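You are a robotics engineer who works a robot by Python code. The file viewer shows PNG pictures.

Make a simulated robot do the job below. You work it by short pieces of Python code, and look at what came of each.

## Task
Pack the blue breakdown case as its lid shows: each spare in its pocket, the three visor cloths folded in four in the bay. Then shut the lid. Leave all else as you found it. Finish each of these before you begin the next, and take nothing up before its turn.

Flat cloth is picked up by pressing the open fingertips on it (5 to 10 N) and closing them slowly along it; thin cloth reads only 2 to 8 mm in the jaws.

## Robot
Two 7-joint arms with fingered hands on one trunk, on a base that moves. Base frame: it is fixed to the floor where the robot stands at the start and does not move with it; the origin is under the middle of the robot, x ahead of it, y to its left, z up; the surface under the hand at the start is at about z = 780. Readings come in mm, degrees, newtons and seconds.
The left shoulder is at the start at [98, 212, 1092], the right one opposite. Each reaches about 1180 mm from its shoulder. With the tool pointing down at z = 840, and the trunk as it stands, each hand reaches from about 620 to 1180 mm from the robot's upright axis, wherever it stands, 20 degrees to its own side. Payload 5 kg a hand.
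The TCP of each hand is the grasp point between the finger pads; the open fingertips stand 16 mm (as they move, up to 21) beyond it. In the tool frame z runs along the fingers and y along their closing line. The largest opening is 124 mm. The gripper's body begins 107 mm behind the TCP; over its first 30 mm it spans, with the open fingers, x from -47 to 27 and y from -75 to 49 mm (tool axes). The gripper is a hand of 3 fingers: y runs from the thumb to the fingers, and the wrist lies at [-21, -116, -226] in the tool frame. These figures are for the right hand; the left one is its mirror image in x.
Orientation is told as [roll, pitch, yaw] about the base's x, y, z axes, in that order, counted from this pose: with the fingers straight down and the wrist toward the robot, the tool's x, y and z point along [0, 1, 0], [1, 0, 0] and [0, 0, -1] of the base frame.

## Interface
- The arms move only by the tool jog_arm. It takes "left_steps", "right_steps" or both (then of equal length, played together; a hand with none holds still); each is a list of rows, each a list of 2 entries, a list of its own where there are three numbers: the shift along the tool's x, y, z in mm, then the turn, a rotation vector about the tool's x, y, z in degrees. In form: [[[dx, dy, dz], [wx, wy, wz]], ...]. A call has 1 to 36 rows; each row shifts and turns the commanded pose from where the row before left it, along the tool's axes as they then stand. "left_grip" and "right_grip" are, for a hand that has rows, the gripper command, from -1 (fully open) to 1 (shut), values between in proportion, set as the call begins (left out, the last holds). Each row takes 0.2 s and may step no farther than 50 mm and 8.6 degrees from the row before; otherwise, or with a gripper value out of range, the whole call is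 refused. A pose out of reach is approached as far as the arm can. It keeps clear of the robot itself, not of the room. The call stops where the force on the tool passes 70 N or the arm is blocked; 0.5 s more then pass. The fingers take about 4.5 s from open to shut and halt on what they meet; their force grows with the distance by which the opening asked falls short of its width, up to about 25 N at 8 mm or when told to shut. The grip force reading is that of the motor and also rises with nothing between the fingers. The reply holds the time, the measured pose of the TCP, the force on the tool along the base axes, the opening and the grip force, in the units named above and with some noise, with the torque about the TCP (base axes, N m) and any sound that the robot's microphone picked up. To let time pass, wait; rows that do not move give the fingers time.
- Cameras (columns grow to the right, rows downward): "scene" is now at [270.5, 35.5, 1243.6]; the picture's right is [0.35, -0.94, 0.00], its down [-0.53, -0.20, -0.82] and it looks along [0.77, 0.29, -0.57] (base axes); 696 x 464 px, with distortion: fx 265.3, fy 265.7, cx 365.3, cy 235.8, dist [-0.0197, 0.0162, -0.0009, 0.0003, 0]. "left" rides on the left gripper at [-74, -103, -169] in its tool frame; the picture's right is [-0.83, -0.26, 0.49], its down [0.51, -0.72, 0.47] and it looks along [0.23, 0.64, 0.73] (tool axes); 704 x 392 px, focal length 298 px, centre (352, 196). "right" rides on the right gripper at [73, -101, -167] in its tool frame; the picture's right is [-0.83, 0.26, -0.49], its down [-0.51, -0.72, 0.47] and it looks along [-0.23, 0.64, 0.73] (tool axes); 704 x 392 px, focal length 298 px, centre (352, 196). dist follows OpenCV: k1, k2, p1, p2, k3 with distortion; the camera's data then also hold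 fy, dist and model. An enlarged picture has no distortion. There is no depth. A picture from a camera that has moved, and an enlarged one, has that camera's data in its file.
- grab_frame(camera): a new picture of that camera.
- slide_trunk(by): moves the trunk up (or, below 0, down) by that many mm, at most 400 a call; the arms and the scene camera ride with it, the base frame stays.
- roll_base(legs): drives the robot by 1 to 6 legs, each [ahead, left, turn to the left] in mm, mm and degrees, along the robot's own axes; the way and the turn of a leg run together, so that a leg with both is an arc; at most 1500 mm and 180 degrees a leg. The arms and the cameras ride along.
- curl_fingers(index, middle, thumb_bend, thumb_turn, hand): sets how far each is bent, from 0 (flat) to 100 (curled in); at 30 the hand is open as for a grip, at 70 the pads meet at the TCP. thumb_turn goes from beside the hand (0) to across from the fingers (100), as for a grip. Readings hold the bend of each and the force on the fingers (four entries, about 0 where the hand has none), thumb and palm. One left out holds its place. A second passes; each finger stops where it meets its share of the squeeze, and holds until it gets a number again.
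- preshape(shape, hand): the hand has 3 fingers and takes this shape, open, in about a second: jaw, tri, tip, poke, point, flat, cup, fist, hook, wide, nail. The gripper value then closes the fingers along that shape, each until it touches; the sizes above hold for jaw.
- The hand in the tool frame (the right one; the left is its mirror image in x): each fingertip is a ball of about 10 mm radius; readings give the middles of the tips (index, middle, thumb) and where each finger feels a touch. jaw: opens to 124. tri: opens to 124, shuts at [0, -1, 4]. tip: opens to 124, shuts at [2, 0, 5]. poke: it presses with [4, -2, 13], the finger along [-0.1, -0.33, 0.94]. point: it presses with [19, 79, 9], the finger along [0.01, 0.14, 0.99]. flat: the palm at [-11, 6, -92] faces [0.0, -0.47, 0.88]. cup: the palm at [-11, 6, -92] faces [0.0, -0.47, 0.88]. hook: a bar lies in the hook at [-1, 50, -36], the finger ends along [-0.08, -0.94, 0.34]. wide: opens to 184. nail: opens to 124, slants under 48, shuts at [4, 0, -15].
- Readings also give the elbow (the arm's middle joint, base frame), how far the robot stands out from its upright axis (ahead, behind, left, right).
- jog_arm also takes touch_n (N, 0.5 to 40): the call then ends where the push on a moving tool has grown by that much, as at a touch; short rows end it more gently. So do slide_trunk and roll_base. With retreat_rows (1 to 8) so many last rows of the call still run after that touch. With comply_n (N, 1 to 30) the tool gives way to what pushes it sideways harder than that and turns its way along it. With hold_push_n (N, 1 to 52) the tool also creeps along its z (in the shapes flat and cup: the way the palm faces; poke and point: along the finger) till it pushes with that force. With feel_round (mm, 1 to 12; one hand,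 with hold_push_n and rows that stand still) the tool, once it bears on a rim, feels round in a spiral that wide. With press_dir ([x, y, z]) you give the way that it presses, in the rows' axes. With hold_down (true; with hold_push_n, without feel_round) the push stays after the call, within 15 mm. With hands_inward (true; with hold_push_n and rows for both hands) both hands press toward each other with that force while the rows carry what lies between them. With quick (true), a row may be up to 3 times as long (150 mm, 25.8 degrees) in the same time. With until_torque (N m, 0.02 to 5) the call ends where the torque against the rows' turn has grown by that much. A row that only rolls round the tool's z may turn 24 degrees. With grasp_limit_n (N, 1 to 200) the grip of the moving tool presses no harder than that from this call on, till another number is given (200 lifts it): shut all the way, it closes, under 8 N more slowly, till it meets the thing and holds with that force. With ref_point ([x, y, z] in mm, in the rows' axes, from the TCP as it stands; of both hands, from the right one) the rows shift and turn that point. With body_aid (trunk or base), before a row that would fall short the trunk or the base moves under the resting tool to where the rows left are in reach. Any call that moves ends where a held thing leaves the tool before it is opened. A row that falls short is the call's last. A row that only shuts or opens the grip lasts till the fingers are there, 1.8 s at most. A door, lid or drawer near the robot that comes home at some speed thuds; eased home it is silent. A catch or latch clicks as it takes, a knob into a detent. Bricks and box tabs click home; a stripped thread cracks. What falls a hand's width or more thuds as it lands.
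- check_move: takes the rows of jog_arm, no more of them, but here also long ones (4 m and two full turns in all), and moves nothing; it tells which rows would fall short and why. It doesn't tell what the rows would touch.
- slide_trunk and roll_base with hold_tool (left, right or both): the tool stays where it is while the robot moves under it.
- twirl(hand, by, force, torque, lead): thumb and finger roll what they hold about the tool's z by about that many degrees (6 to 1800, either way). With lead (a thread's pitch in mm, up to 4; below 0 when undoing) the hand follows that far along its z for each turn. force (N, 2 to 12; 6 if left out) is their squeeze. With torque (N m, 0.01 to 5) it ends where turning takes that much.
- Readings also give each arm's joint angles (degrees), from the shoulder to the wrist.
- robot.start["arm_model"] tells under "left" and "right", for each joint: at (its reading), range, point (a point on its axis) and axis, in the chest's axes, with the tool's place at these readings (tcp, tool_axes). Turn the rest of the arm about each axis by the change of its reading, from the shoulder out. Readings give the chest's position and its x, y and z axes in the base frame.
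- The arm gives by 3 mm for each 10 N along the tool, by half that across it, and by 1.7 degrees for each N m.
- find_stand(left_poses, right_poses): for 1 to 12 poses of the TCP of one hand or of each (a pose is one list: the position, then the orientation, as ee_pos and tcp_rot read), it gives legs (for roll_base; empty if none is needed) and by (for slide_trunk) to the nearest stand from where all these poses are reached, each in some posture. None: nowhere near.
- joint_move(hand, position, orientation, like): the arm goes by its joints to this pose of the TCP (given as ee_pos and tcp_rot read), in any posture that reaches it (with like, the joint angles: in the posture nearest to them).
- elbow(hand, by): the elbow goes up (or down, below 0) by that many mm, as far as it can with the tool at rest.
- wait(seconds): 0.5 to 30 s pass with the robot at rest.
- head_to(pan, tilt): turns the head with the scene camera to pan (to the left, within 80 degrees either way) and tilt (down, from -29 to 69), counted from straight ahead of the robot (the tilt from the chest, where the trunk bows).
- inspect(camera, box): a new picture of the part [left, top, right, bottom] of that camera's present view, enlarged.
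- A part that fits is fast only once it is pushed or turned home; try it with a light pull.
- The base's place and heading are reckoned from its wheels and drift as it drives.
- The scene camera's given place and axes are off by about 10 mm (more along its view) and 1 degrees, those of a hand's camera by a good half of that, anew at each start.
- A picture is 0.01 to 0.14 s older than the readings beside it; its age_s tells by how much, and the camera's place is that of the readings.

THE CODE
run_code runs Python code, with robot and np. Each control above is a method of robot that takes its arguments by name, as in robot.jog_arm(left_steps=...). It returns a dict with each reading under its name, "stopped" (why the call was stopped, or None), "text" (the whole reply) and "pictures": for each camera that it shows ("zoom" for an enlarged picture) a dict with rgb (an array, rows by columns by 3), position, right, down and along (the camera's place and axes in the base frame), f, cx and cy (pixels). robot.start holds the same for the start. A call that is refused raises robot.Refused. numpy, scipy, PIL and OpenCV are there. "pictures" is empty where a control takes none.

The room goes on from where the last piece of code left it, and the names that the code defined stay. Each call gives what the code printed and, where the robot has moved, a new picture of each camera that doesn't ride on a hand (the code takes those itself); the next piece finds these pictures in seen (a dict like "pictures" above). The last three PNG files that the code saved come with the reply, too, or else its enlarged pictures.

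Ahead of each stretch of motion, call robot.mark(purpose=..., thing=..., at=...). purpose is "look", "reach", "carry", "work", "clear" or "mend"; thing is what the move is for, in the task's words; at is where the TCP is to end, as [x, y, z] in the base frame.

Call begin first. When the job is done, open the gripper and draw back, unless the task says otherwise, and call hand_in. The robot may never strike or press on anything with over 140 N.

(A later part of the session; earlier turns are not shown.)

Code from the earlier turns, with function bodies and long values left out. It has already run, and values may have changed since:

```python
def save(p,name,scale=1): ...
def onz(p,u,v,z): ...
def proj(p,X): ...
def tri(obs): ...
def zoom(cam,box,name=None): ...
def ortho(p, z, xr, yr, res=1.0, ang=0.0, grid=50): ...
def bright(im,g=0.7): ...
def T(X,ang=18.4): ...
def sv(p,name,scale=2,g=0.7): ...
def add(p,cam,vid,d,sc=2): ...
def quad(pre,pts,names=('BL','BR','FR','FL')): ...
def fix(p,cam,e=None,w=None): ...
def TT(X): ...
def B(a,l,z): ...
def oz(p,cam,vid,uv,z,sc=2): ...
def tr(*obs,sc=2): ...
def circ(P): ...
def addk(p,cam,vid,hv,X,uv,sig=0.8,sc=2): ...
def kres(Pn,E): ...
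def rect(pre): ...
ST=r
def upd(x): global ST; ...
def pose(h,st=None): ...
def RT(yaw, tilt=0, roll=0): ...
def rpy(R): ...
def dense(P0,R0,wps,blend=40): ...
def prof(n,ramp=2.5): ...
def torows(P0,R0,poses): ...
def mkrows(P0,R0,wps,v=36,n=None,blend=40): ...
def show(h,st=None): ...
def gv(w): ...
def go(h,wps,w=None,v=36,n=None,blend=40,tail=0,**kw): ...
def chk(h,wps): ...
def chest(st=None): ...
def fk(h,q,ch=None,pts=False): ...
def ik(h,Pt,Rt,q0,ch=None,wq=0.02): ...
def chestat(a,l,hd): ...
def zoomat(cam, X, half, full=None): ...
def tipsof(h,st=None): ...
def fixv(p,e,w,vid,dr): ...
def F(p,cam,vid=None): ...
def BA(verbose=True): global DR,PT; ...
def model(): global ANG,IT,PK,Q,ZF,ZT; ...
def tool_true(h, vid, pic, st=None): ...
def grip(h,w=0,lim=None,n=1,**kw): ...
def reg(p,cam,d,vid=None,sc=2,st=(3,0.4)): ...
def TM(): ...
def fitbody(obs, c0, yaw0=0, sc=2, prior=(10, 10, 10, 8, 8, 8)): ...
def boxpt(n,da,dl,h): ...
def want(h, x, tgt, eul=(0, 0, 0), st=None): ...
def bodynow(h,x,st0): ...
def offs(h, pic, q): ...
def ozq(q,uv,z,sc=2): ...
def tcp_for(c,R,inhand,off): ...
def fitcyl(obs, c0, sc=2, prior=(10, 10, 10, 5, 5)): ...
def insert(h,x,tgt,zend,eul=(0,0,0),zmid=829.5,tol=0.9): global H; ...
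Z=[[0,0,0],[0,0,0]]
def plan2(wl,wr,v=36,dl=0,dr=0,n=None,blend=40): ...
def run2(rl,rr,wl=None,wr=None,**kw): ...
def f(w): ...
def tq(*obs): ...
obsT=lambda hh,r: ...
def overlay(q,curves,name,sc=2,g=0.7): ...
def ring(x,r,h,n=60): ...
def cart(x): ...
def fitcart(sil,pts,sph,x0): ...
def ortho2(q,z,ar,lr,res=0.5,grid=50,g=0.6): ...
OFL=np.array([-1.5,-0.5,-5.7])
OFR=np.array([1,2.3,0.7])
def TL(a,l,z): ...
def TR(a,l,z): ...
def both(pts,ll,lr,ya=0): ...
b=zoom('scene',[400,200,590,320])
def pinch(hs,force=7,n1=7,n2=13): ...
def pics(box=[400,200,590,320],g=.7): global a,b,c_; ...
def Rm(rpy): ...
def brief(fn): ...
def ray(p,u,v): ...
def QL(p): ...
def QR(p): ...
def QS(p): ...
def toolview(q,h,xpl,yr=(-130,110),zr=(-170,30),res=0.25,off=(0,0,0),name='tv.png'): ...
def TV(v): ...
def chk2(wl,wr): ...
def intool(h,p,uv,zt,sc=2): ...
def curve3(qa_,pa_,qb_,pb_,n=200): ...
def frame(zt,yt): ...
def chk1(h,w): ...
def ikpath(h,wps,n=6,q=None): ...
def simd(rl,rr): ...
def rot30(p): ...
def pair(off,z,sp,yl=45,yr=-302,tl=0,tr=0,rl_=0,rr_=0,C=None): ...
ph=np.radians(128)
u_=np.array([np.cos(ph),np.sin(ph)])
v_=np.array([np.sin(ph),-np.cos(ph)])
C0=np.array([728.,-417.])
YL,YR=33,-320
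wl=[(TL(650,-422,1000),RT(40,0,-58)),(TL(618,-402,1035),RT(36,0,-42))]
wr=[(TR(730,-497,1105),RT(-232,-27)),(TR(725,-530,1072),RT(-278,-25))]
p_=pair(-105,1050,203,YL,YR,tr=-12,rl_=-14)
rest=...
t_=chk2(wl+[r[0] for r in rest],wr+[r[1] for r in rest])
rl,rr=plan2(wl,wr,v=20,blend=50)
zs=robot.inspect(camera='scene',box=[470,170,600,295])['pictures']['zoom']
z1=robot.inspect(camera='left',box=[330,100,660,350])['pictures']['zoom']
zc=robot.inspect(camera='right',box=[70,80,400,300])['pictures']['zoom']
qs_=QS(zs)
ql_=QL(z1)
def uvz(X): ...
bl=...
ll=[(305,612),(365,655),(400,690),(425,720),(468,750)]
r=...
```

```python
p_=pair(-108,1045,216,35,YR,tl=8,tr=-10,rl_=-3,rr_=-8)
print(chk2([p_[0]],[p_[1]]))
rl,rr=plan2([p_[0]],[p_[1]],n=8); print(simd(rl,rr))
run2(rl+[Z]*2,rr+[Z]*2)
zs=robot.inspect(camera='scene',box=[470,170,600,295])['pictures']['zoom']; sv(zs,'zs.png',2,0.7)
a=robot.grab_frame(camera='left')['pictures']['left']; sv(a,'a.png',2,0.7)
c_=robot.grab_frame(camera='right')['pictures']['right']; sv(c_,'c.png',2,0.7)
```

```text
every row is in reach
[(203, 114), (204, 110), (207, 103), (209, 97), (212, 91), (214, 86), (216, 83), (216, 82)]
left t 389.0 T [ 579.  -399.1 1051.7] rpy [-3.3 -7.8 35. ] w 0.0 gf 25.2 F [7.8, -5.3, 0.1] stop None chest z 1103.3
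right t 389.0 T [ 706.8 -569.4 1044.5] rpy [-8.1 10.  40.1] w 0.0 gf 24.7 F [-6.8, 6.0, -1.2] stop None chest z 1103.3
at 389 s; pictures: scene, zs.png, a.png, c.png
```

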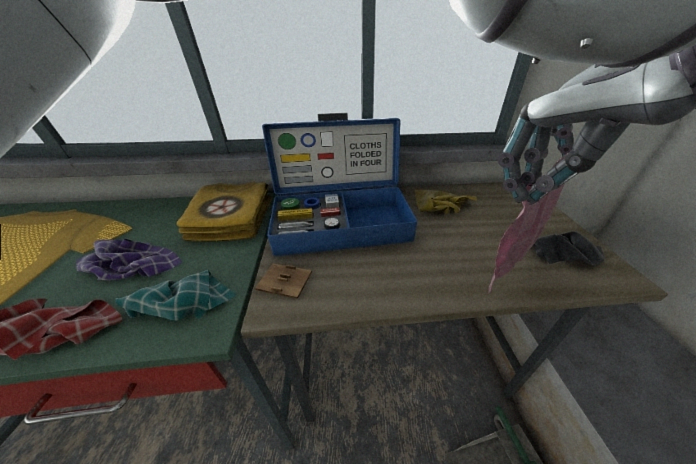

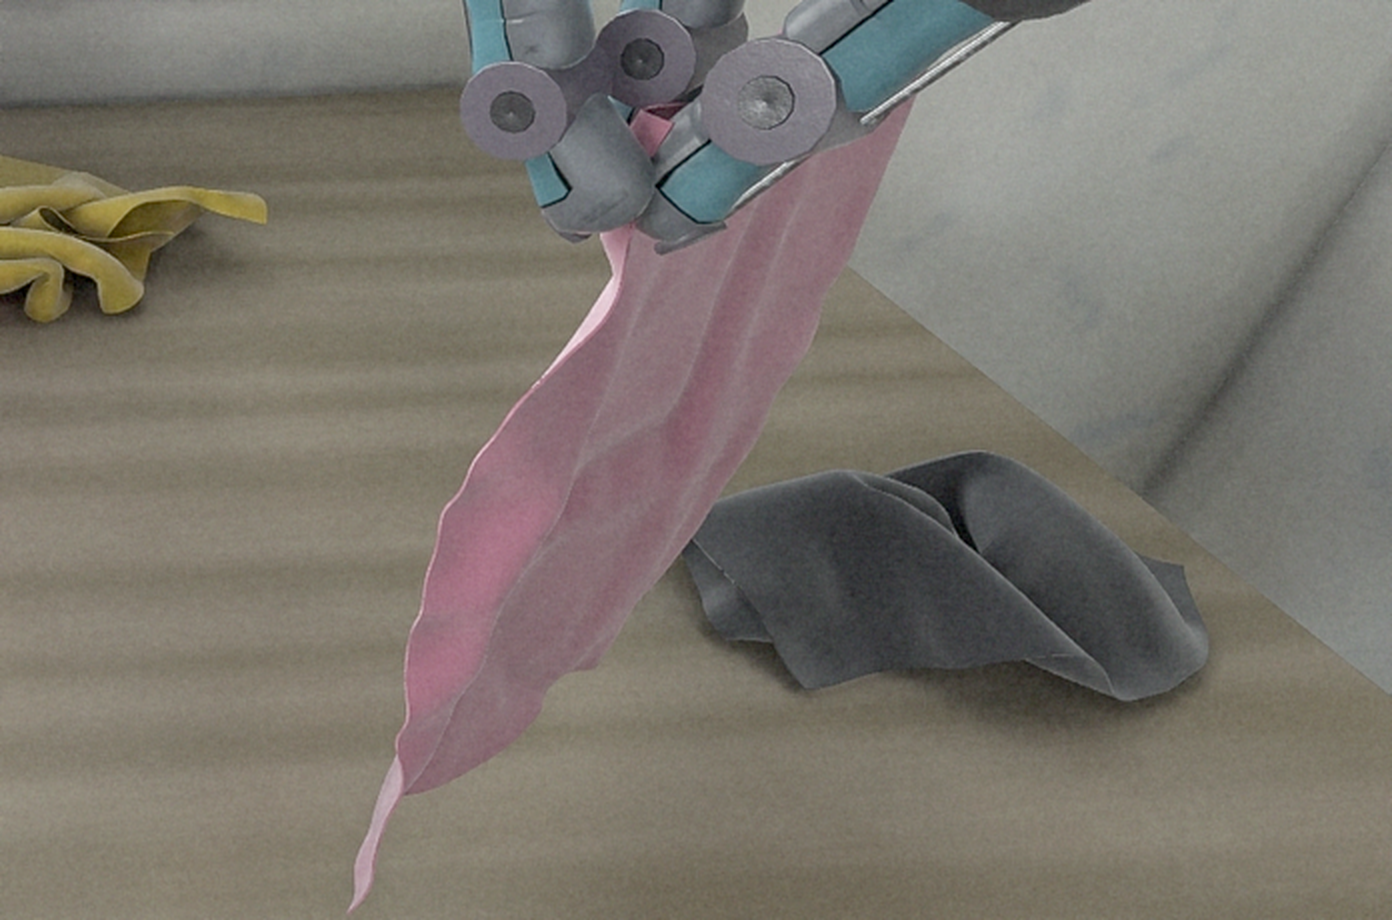

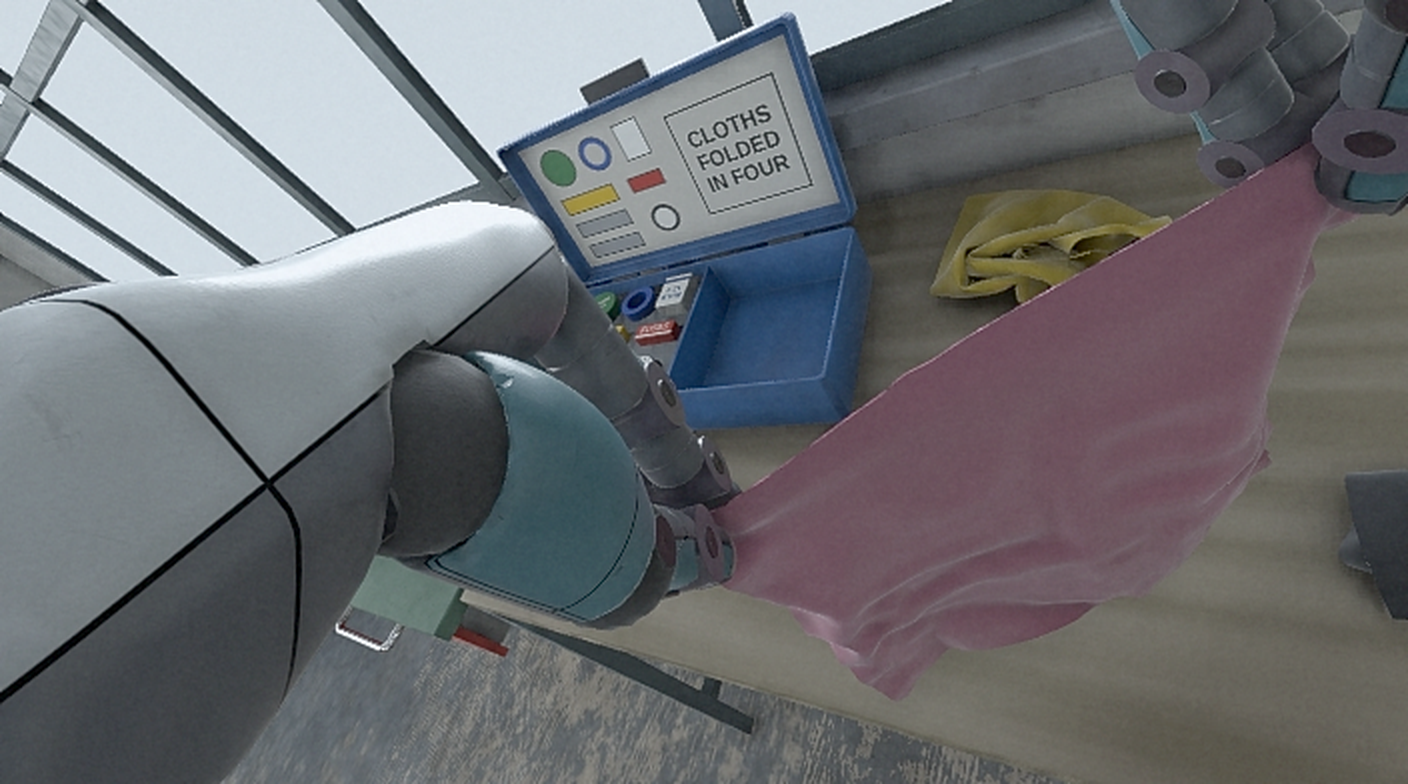

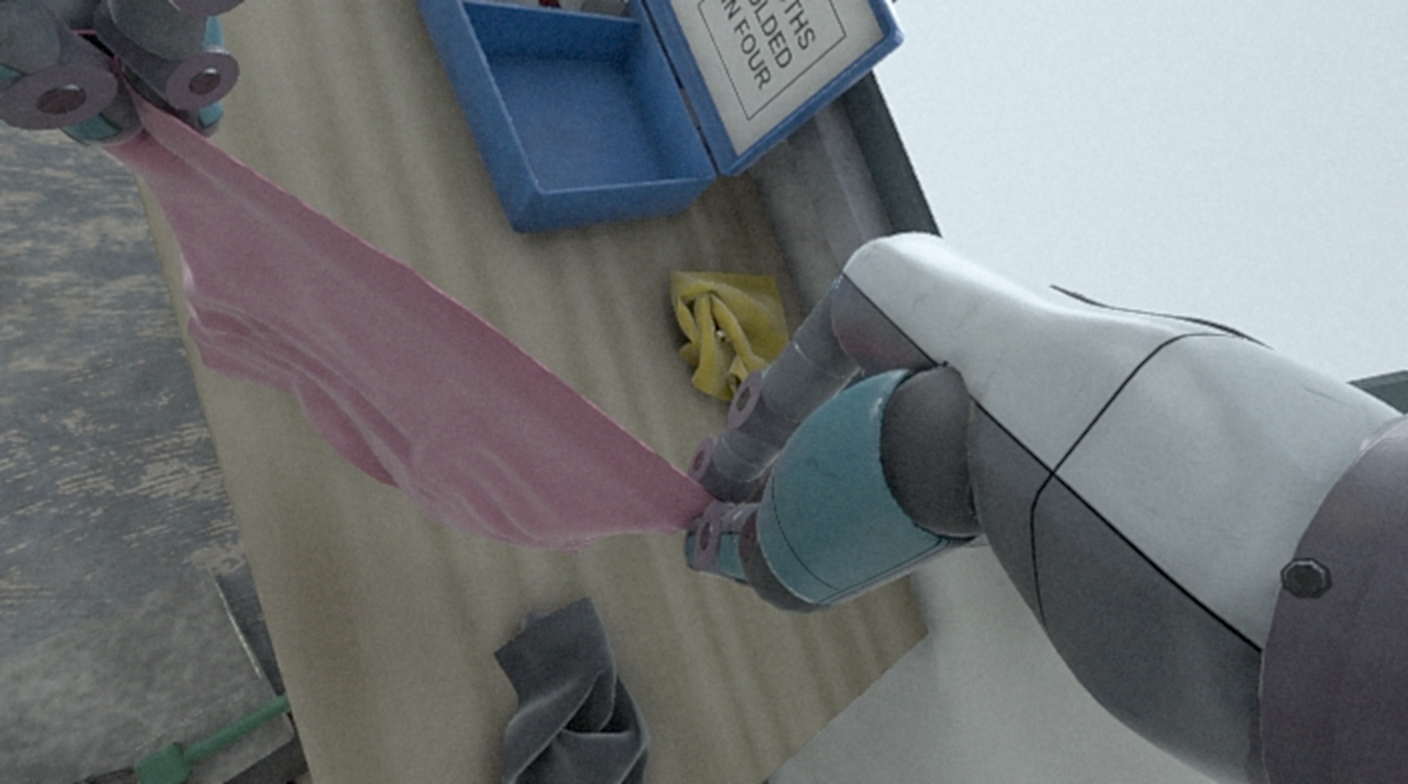

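```python
SP=210
kw=dict(yl=35,yr=YR,tl=6,tr=-10,rl_=-4,rr_=-8)
pts=[pair(o,z_,SP,**kw) for o,z_ in [(-145,1020),(-118,992),(-30,945),(130,880)]]
wl=[p[0] for p in pts]; wr=[p[1] for p in pts]
t_=chk2(wl,wr); print(t_)
if t_.strip()=='every row is in reach':
    rl,rr=plan2(wl[:1],wr[:1],v=16); run2(rl,rr)
    rl,rr=plan2(wl[1:],wr[1:],v=20,blend=40); run2(rl,rr)
    pics([400,190,600,330],0.75)
```

```text
every row is in reach
left t 390.8 T [ 549.7 -422.7 1025.5] rpy [-4.  -6.2 35.2] w 0.0 gf 24.9 F [7.1, -4.4, -0.2] stop None chest z 1103.3
right t 390.8 T [ 678.2 -591.3 1019.7] rpy [-8.  10.  40.2] w 0.0 gf 25.3 F [-6.0, 4.6, -1.1] stop None chest z 1103.3
left t 394.8 T [ 767.5 -254.8  885.5] rpy [-3.8 -5.8 34.7] w 0.0 gf 25.3 F [5.9, -3.6, -0.2] stop None chest z 1104.8
right t 394.8 T [ 894.1 -422.8  879. ] rpy [-8.  10.1 39.8] w 0.0 gf 24.9 F [-5.1, 4.3, -1.4] stop None chest z 1104.8
at 395 s; pictures: scene, a.png, c.png, b.png
```

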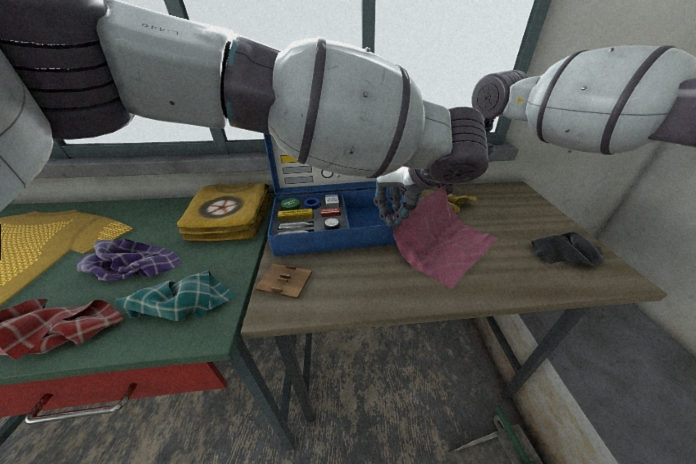

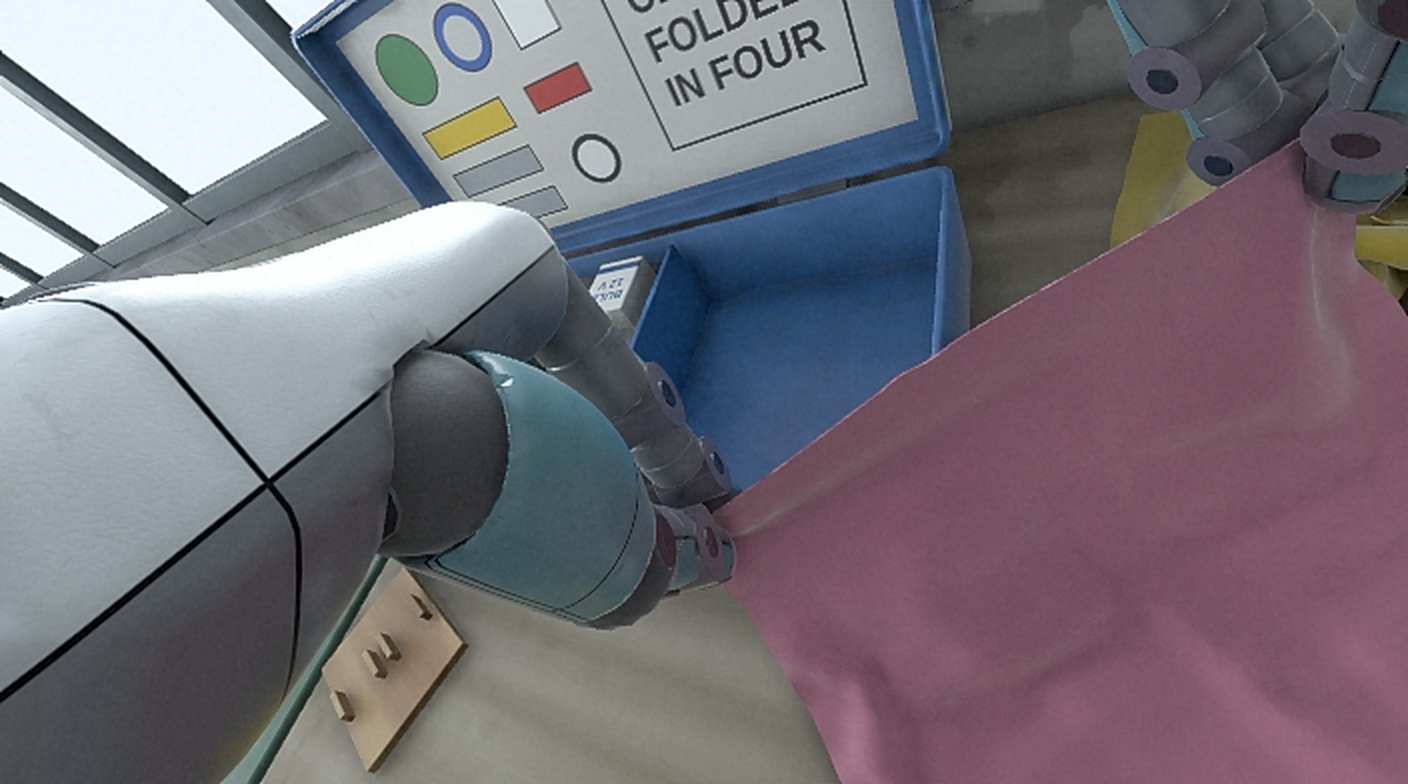

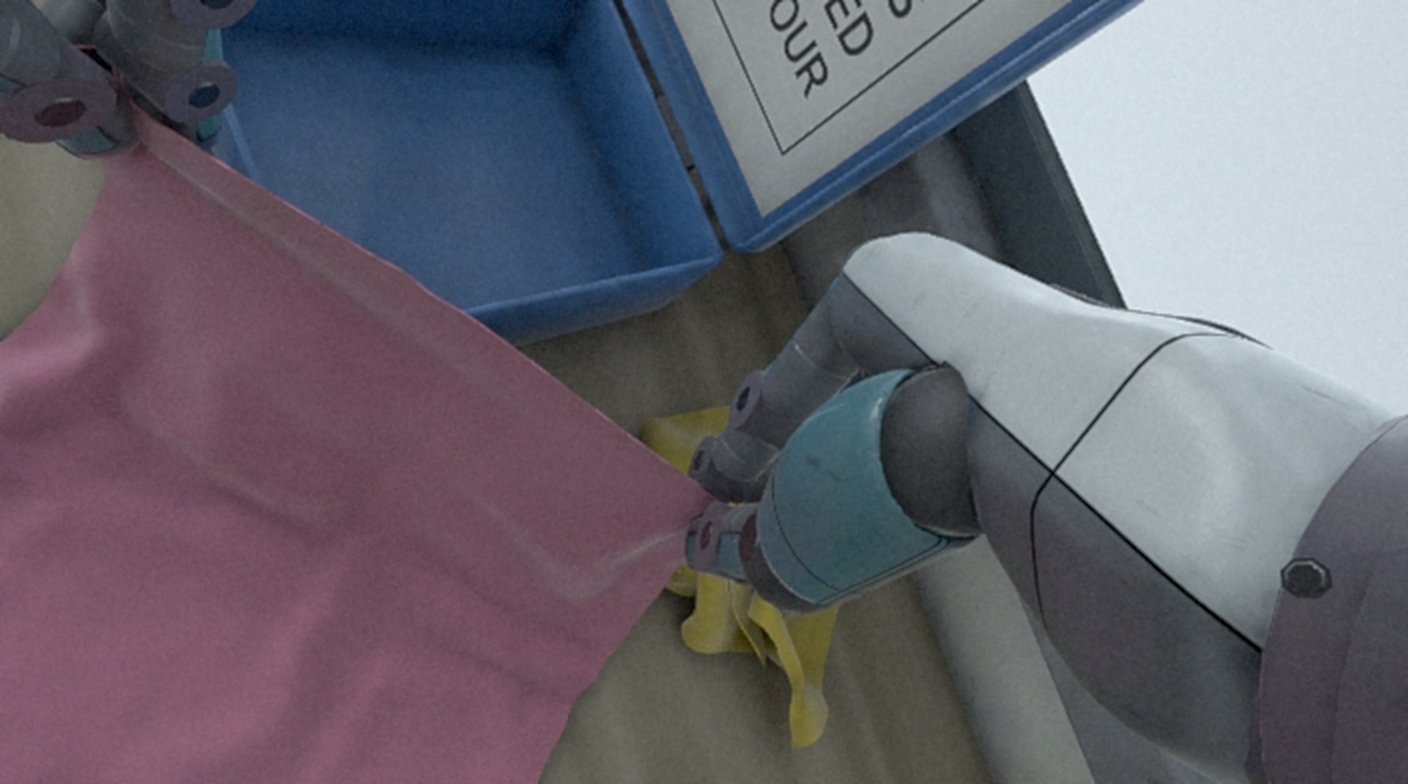

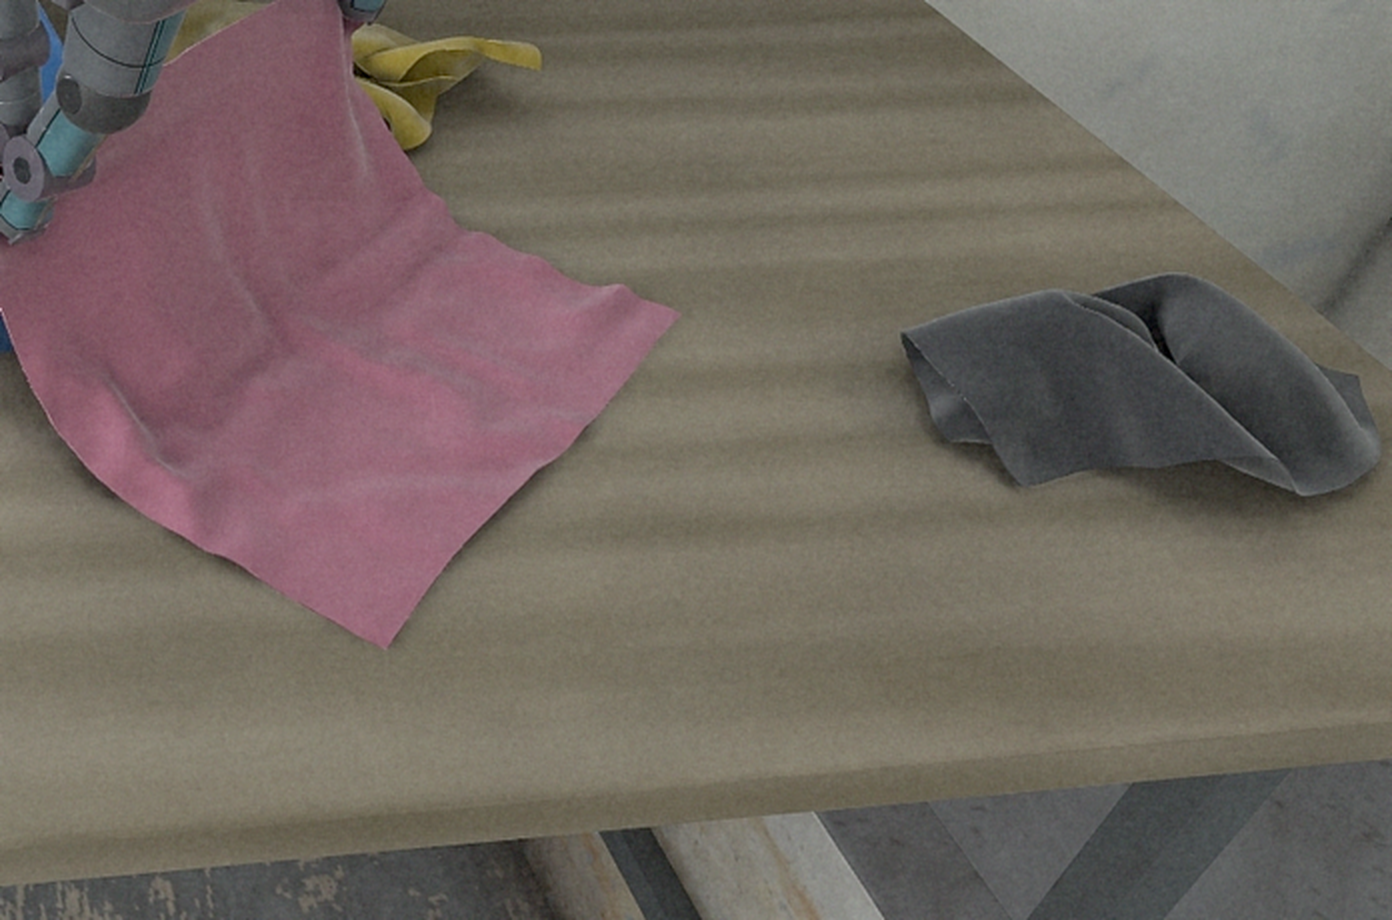

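```python
qs_=QS(b)
for nm,uv in [('A',(386,649)),('D',(680,314)),('mid',(540,468)),('A side',(215,553)),('D side',(478,232))]:
    X=ozq(qs_,uv,780.5); print(nm,np.round(X,1),np.round([(X[:2]-C0)@u_,(X[:2]-C0)@v_],1))
for h,o in (('left',OFL),('right',OFR)):
    X=TT(pose(h)[0]+B(*o)); print(h,np.round([(X[:2]-C0)@u_,(X[:2]-C0)@v_,X[2]],1), [np.round([(TT(t+B(*o))[:2]-C0)@u_,(TT(t+B(*o))[:2]-C0)@v_]).tolist() for t in tipsof(h)])
ql_=QL(a); qc_=QR(c_)
print('top edge',tq((ql_,(898,377)),(qc_,(405,268))))
for r in curve3(qs_,[(5,310),(25,370),(50,415),(90,470)],ql_,[(725,590),(760,630),(800,690),(838,780)],300): print('left side',r,uvz(r[0]))
for r in curve3(qs_,[(352,40),(355,75),(385,115),(410,160),(440,200)],qc_,[(680,578),(650,612),(605,660),(570,710),(540,780)],300): print('right side',r,uvz(r[0]))
```

```text
A [ 625.7 -361.6  780.5] [106.6 -46.5]
D [ 786.7 -547.3  780.5] [-138.8  -34. ]
mid [ 704.1 -450.   780.5] [-11.3 -39.2]
A side [ 674.  -317.2  780.5] [111.8  18.9]
D side [ 850.7 -487.1  780.5] [-130.8   53.5]
left [104.  129.5 879.8] [[94.0, 133.0], [118.0, 133.0], [106.0, 122.0]]
right [-105.6  129.5  879.7] [[-97.0, 133.0], [-122.0, 131.0], [-107.0, 122.0]]
top edge (array([ 811.7, -320.6,  900.1]), [1.9, 1.9])
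left side ([753.0, -254.0, 832.0], 0.0, [738.0, 605.0]) [113. 120. 832.]
left side ([745.0, -261.0, 810.0], 0.1, [772.0, 648.0]) [112. 109. 810.]
left side ([735.0, -269.0, 796.0], 0.1, [799.0, 688.0]) [112.  97. 796.]
left side ([716.0, -282.0, 784.0], 0.0, [827.0, 755.0]) [114.  74. 784.]
right side ([884.0, -432.0, 859.0], 5.2, [680.0, 578.0]) [-108.  114.  859.]
right side ([896.0, -439.0, 835.0], 2.5, [680.0, 578.0]) [-121.  119.  835.]
right side ([887.0, -450.0, 820.0], 0.0, [656.0, 606.0]) [-124.  105.  820.]
right side ([875.0, -460.0, 804.0], 0.0, [623.0, 640.0]) [-124.   89.  804.]
right side ([860.0, -471.0, 792.0], 0.0, [592.0, 678.0]) [-124.   71.  792.]
at 395 s; pictures: none, as the robot has not moved
```

```python
def PL(u,v,z,yaw,tilt=0,roll=0): return (TL(*(C0+u*u_+v*v_),z),RT(yaw,tilt,roll))
def PR(u,v,z,yaw,tilt=0,roll=0): return (TR(*(C0+u*u_+v*v_),z),RT(yaw,tilt,roll))
wl=[PL(101,82,887,34,8,-4),PL(97,33,876,33,14,-4),PL(94,-8,846,32,20,-4),PL(92,-28,808,32,24,-4)]
wr=[PR(-106,88,887,-321,-2,-6),PR(-110,43,876,-322,8,-5),PR(-113,4,846,-324,17,-4),PR(-115,-15,808,-325,24,-4)]
t_=chk2(wl,wr); print(t_)
rl,rr=plan2(wl,wr,v=14,blend=40); print(len(rl),simd(rl,rr))
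if t_.strip()=='every row is in reach':
    robot.mark(purpose='work', thing='pink visor cloth: fold in half', at=list(map(float,wl[-1][0])))
    run2(rl,rr)
    pics([390,200,530,300],0.75)
```

```text
every row is in reach
17 [(210, 75), (209, 74), (208, 73), (208, 72), (208, 72), (208, 73), (208, 74), (208, 75), (208, 75), (208, 76), (208, 77), (208, 78), (208, 79), (208, 80), (208, 78), (207, 77), (207, 77)]
left t 398.6 T [ 651.5 -360.1  813.7] rpy [ -4.1 -24.   32.2] w 0.0 gf 25.0 F [5.8, -3.0, 0.1] stop None chest z 1102.5
right t 398.6 T [ 786.5 -519.9  807. ] rpy [ -4.2 -23.9  35.2] w 0.0 gf 25.0 F [-4.8, 3.9, -1.4] stop None chest z 1102.5
at 401 s; pictures: scene, a.png, c.png, b.png
```

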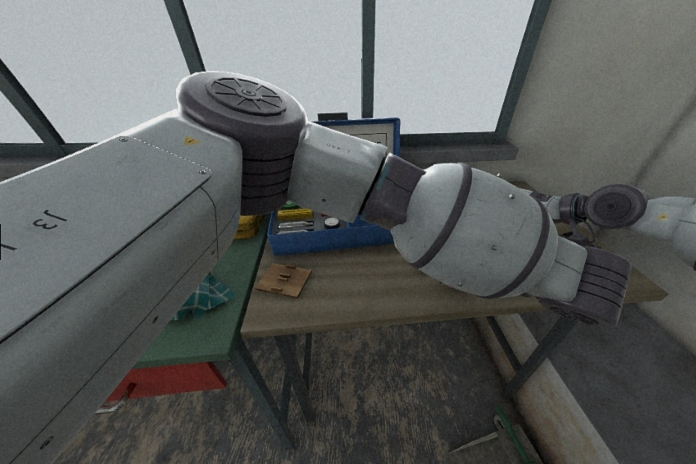

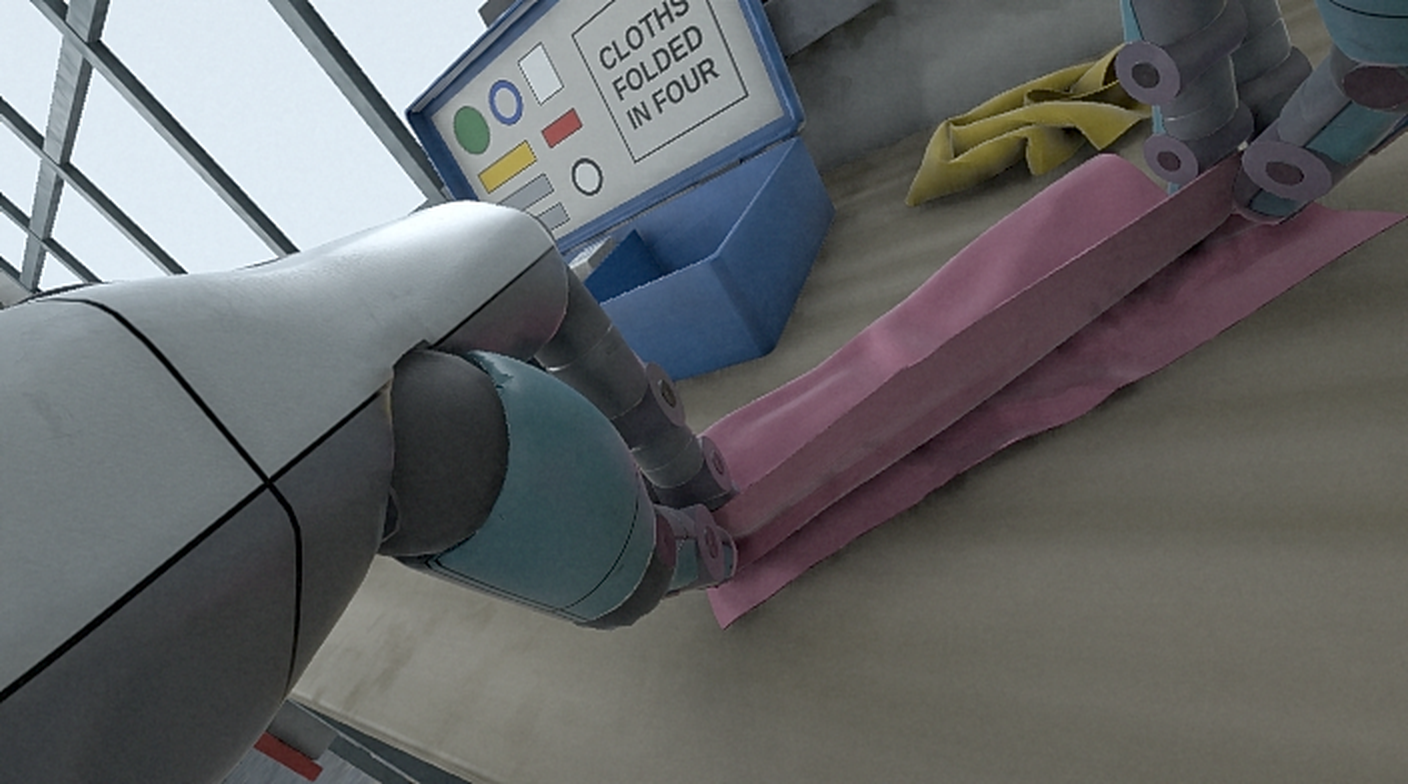

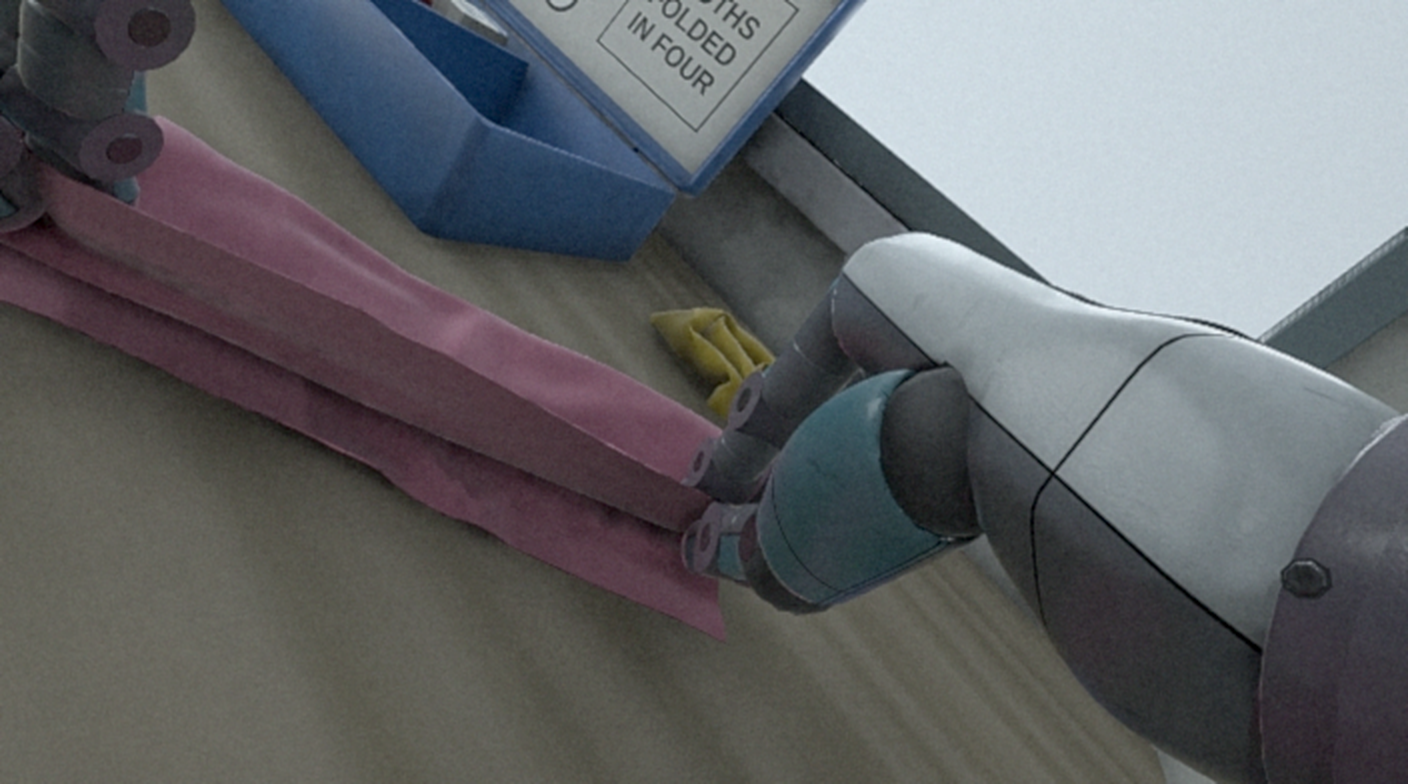

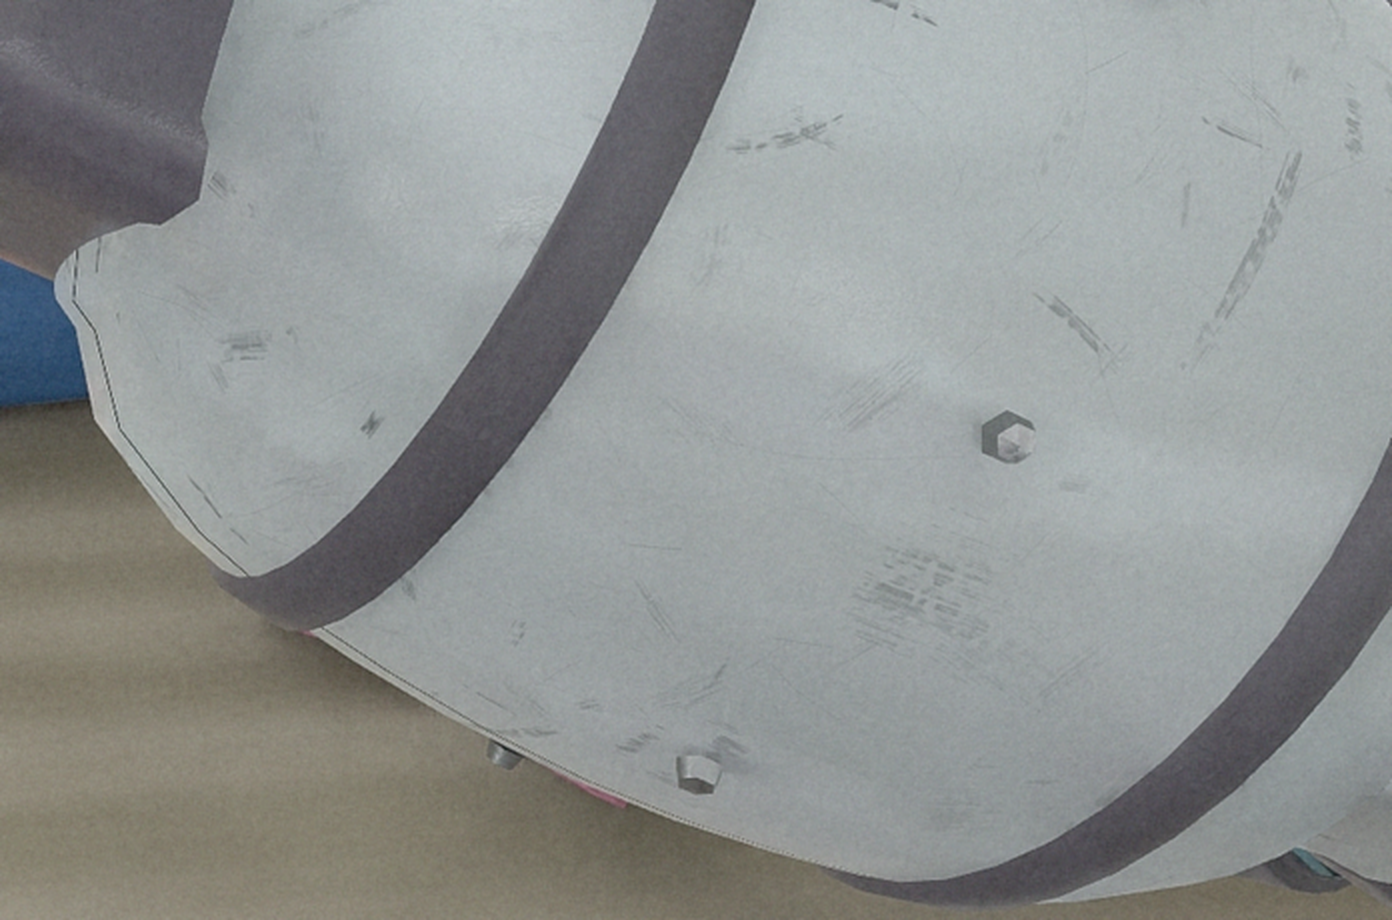

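```python
ql_=QL(a); qc_=QR(c_)
def uv1(X): X=np.array(X,float); return np.round([(X[:2]-C0)@u_,(X[:2]-C0)@v_,X[2]],1)
print('A',uv1(ozq(ql_,(724,628),780.5)),'D',uv1(ozq(qc_,(727,641),780.5)))
topR=[(45,167),(135,210),(250,265),(380,322),(500,385),(600,440),(700,492)]
for r in curve3(ql_,[(800,447),(897,372),(1000,305),(1100,245)],qc_,topR,300): print('top',uv1(r[0]),r[1])
bendR=[(10,240),(100,285),(200,325),(330,385),(450,443),(560,492),(680,535)]
for r in curve3(ql_,[(800,535),(900,463),(1000,390),(1100,315)],qc_,bendR,300): print('bend',uv1(r[0]),r[1])
lowR=[(0,302),(100,340),(250,415),(380,472),(420,502),(480,530),(600,590),(727,641)]
for r in curve3(ql_,[(800,575),(920,500),(1020,438),(1100,402)],qc_,lowR,300): print('low edge',uv1(r[0]),r[1])
crR=[(160,116),(230,160),(310,205),(410,275),(500,322),(600,362),(720,425)]
for r in curve3(ql_,[(760,392),(860,335),(930,280),(1010,212),(1095,157)],qc_,crR,300): print('crease',uv1(r[0]),r[1])
for h,o in (('left',OFL),('right',OFR)): print(h,uv1(TT(pose(h)[0]+B(*o))))
```

```text
A [100.2 -47.6 780.5] D [-138.6  -38.8  780.5]
top [ 47.4 -89.9 856. ] 0.1
top [ 17.4 -61.3 840. ] 0.0
top [   8.7 -108.6  872. ] 0.0
top [  12.8 -139.8  892. ] 0.0
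bend [  30.1 -358.5 1072. ] 1.7
bend [  33.5 -104.6  853. ] 1.0
bend [  20.3 -125.   872. ] 0.5
bend [ -10.2 -100.6  854. ] 0.0
low edge [ 92.7 105.4 633. ] 0.0
low edge [  7.7  56.8 685. ] 0.0
low edge [-14.2 -40.3 780. ] 0.0
low edge [-67.3   3.3 734. ] 0.0
crease [ 49.7  16.  814. ] 0.0
crease [ 14.5 -26.7 836. ] 0.0
crease [ 12.7 -94.2 875. ] 0.0
crease [-112.3  106.4  779. ] 0.0
crease [-57.2 -42.1 853. ] 0.0
left [ 92.4 -26.7 808. ]
right [-115.9  -15.   807.7]
at 401 s; pictures: none, as the robot has not moved
```

```python
robot.mark(purpose='clear', thing='pink visor cloth', at=list(map(float,PL(95,-50,860,30,20)[0])))
rl,rr=plan2([PL(90.5,-31,812,32,24,-4)],[PR(-114,-19,812,-325,24,-4)],n=7)
run2(rl,rr,wl=44,wr=44)
a=robot.grab_frame(camera='left')['pictures']['left']; sv(a,'a.png',2,0.7)
c_=robot.grab_frame(camera='right')['pictures']['right']; sv(c_,'c.png',2,0.7)
```

```text
left t 404.6 T [ 647.7 -363.5  816. ] rpy [ -3.9 -24.1  31.9] w 42.4 gf 0.0 F [0.3, 0.8, -0.2] stop None chest z 1102.5
right t 404.6 T [ 782.6 -522.1  811.5] rpy [ -3.8 -24.2  34.9] w 44.4 gf 0.1 F [0.8, 0.1, -1.0] stop None chest z 1102.5
at 405 s; pictures: scene, a.png, c.png
```

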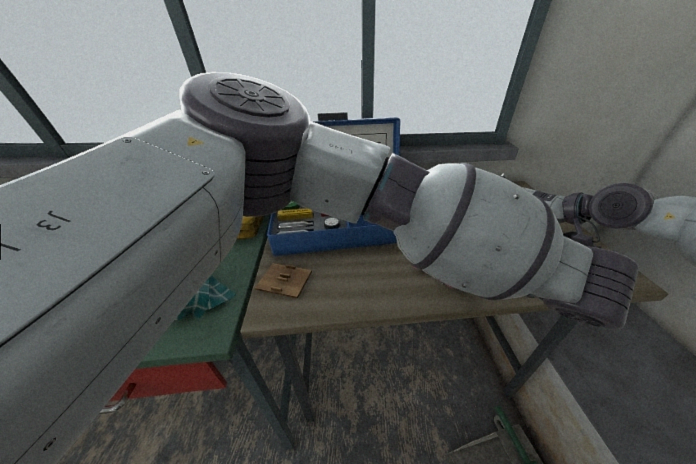

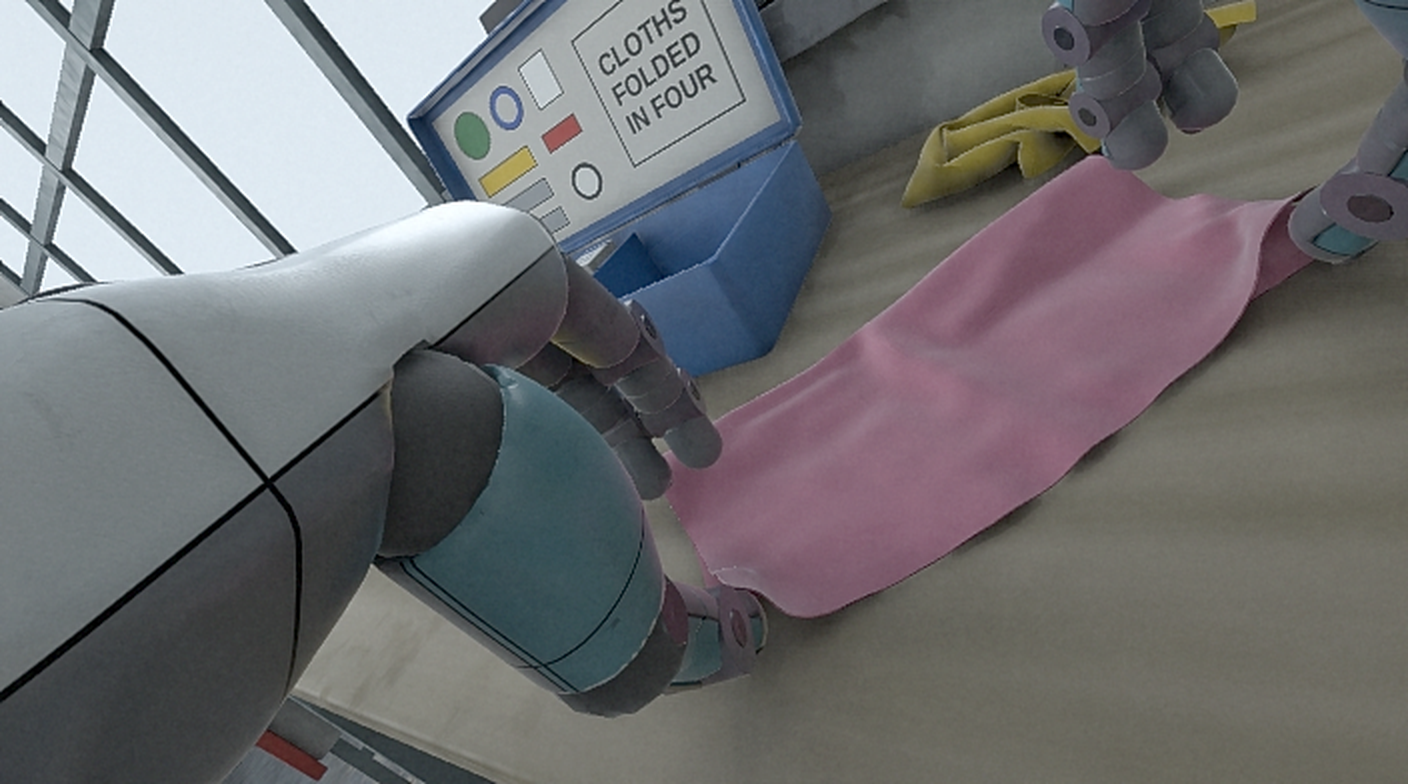

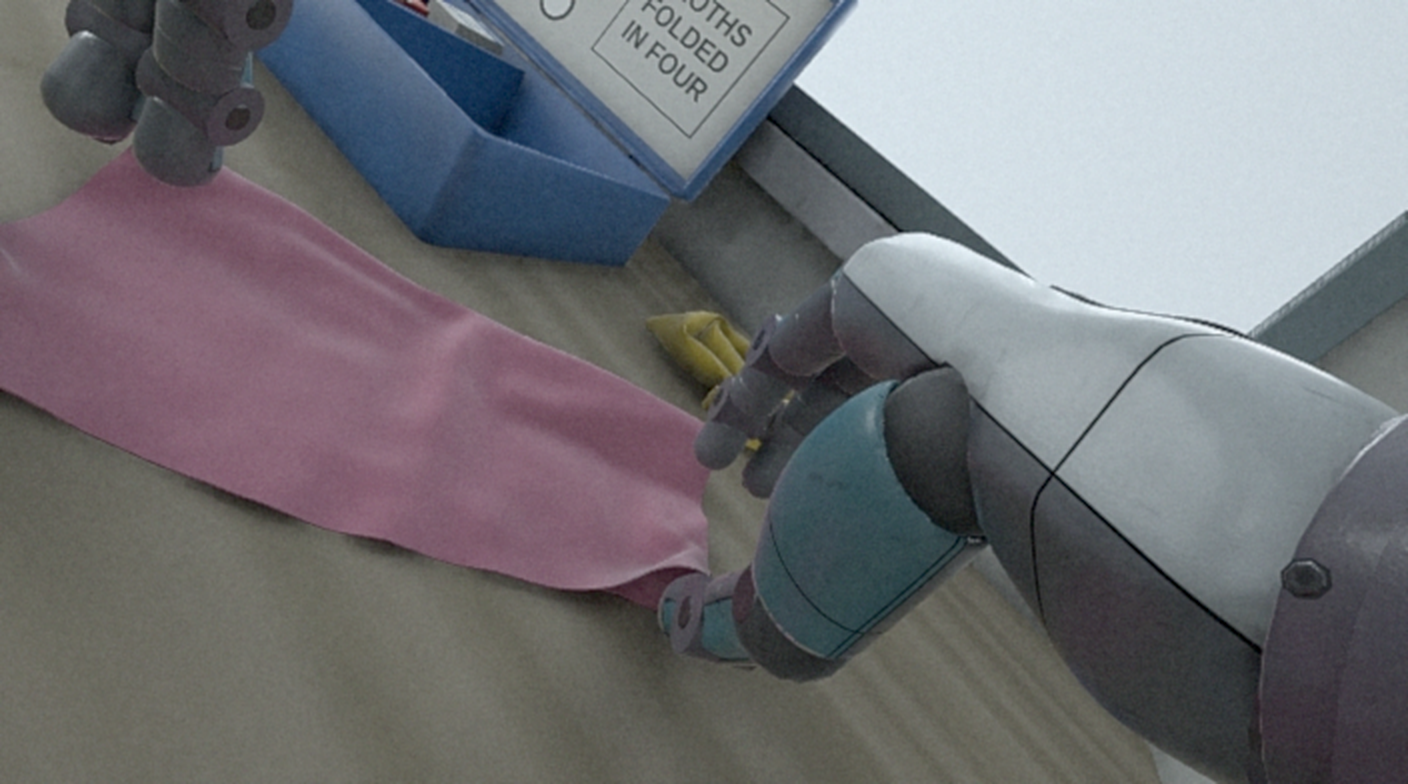

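```python
import inspect as _ins
show('left');show('right')
print(ST['left_joint angles'],ST['right_joint angles'])
pics([330,150,640,357],.7)
s=robot.grab_frame(camera='scene')['pictures']['scene']
```

```text
left t 404.6 T [ 647.7 -363.5  816. ] rpy [ -3.9 -24.1  31.9] w 42.4 gf 0.0 F [0.3, 0.8, -0.2] stop None chest z 1102.5
right t 404.6 T [ 782.6 -522.1  811.5] rpy [ -3.8 -24.2  34.9] w 44.4 gf 0.1 F [0.8, 0.1, -1.0] stop None chest z 1102.5
[132.0, -5.8, -109.6, 99.6, 51.9, -115.7, 139.7] [119.9, 70.2, -96.9, 99.1, -72.6, 17.9, 152.0]
at 405 s; pictures: a.png, c.png, b.png
```

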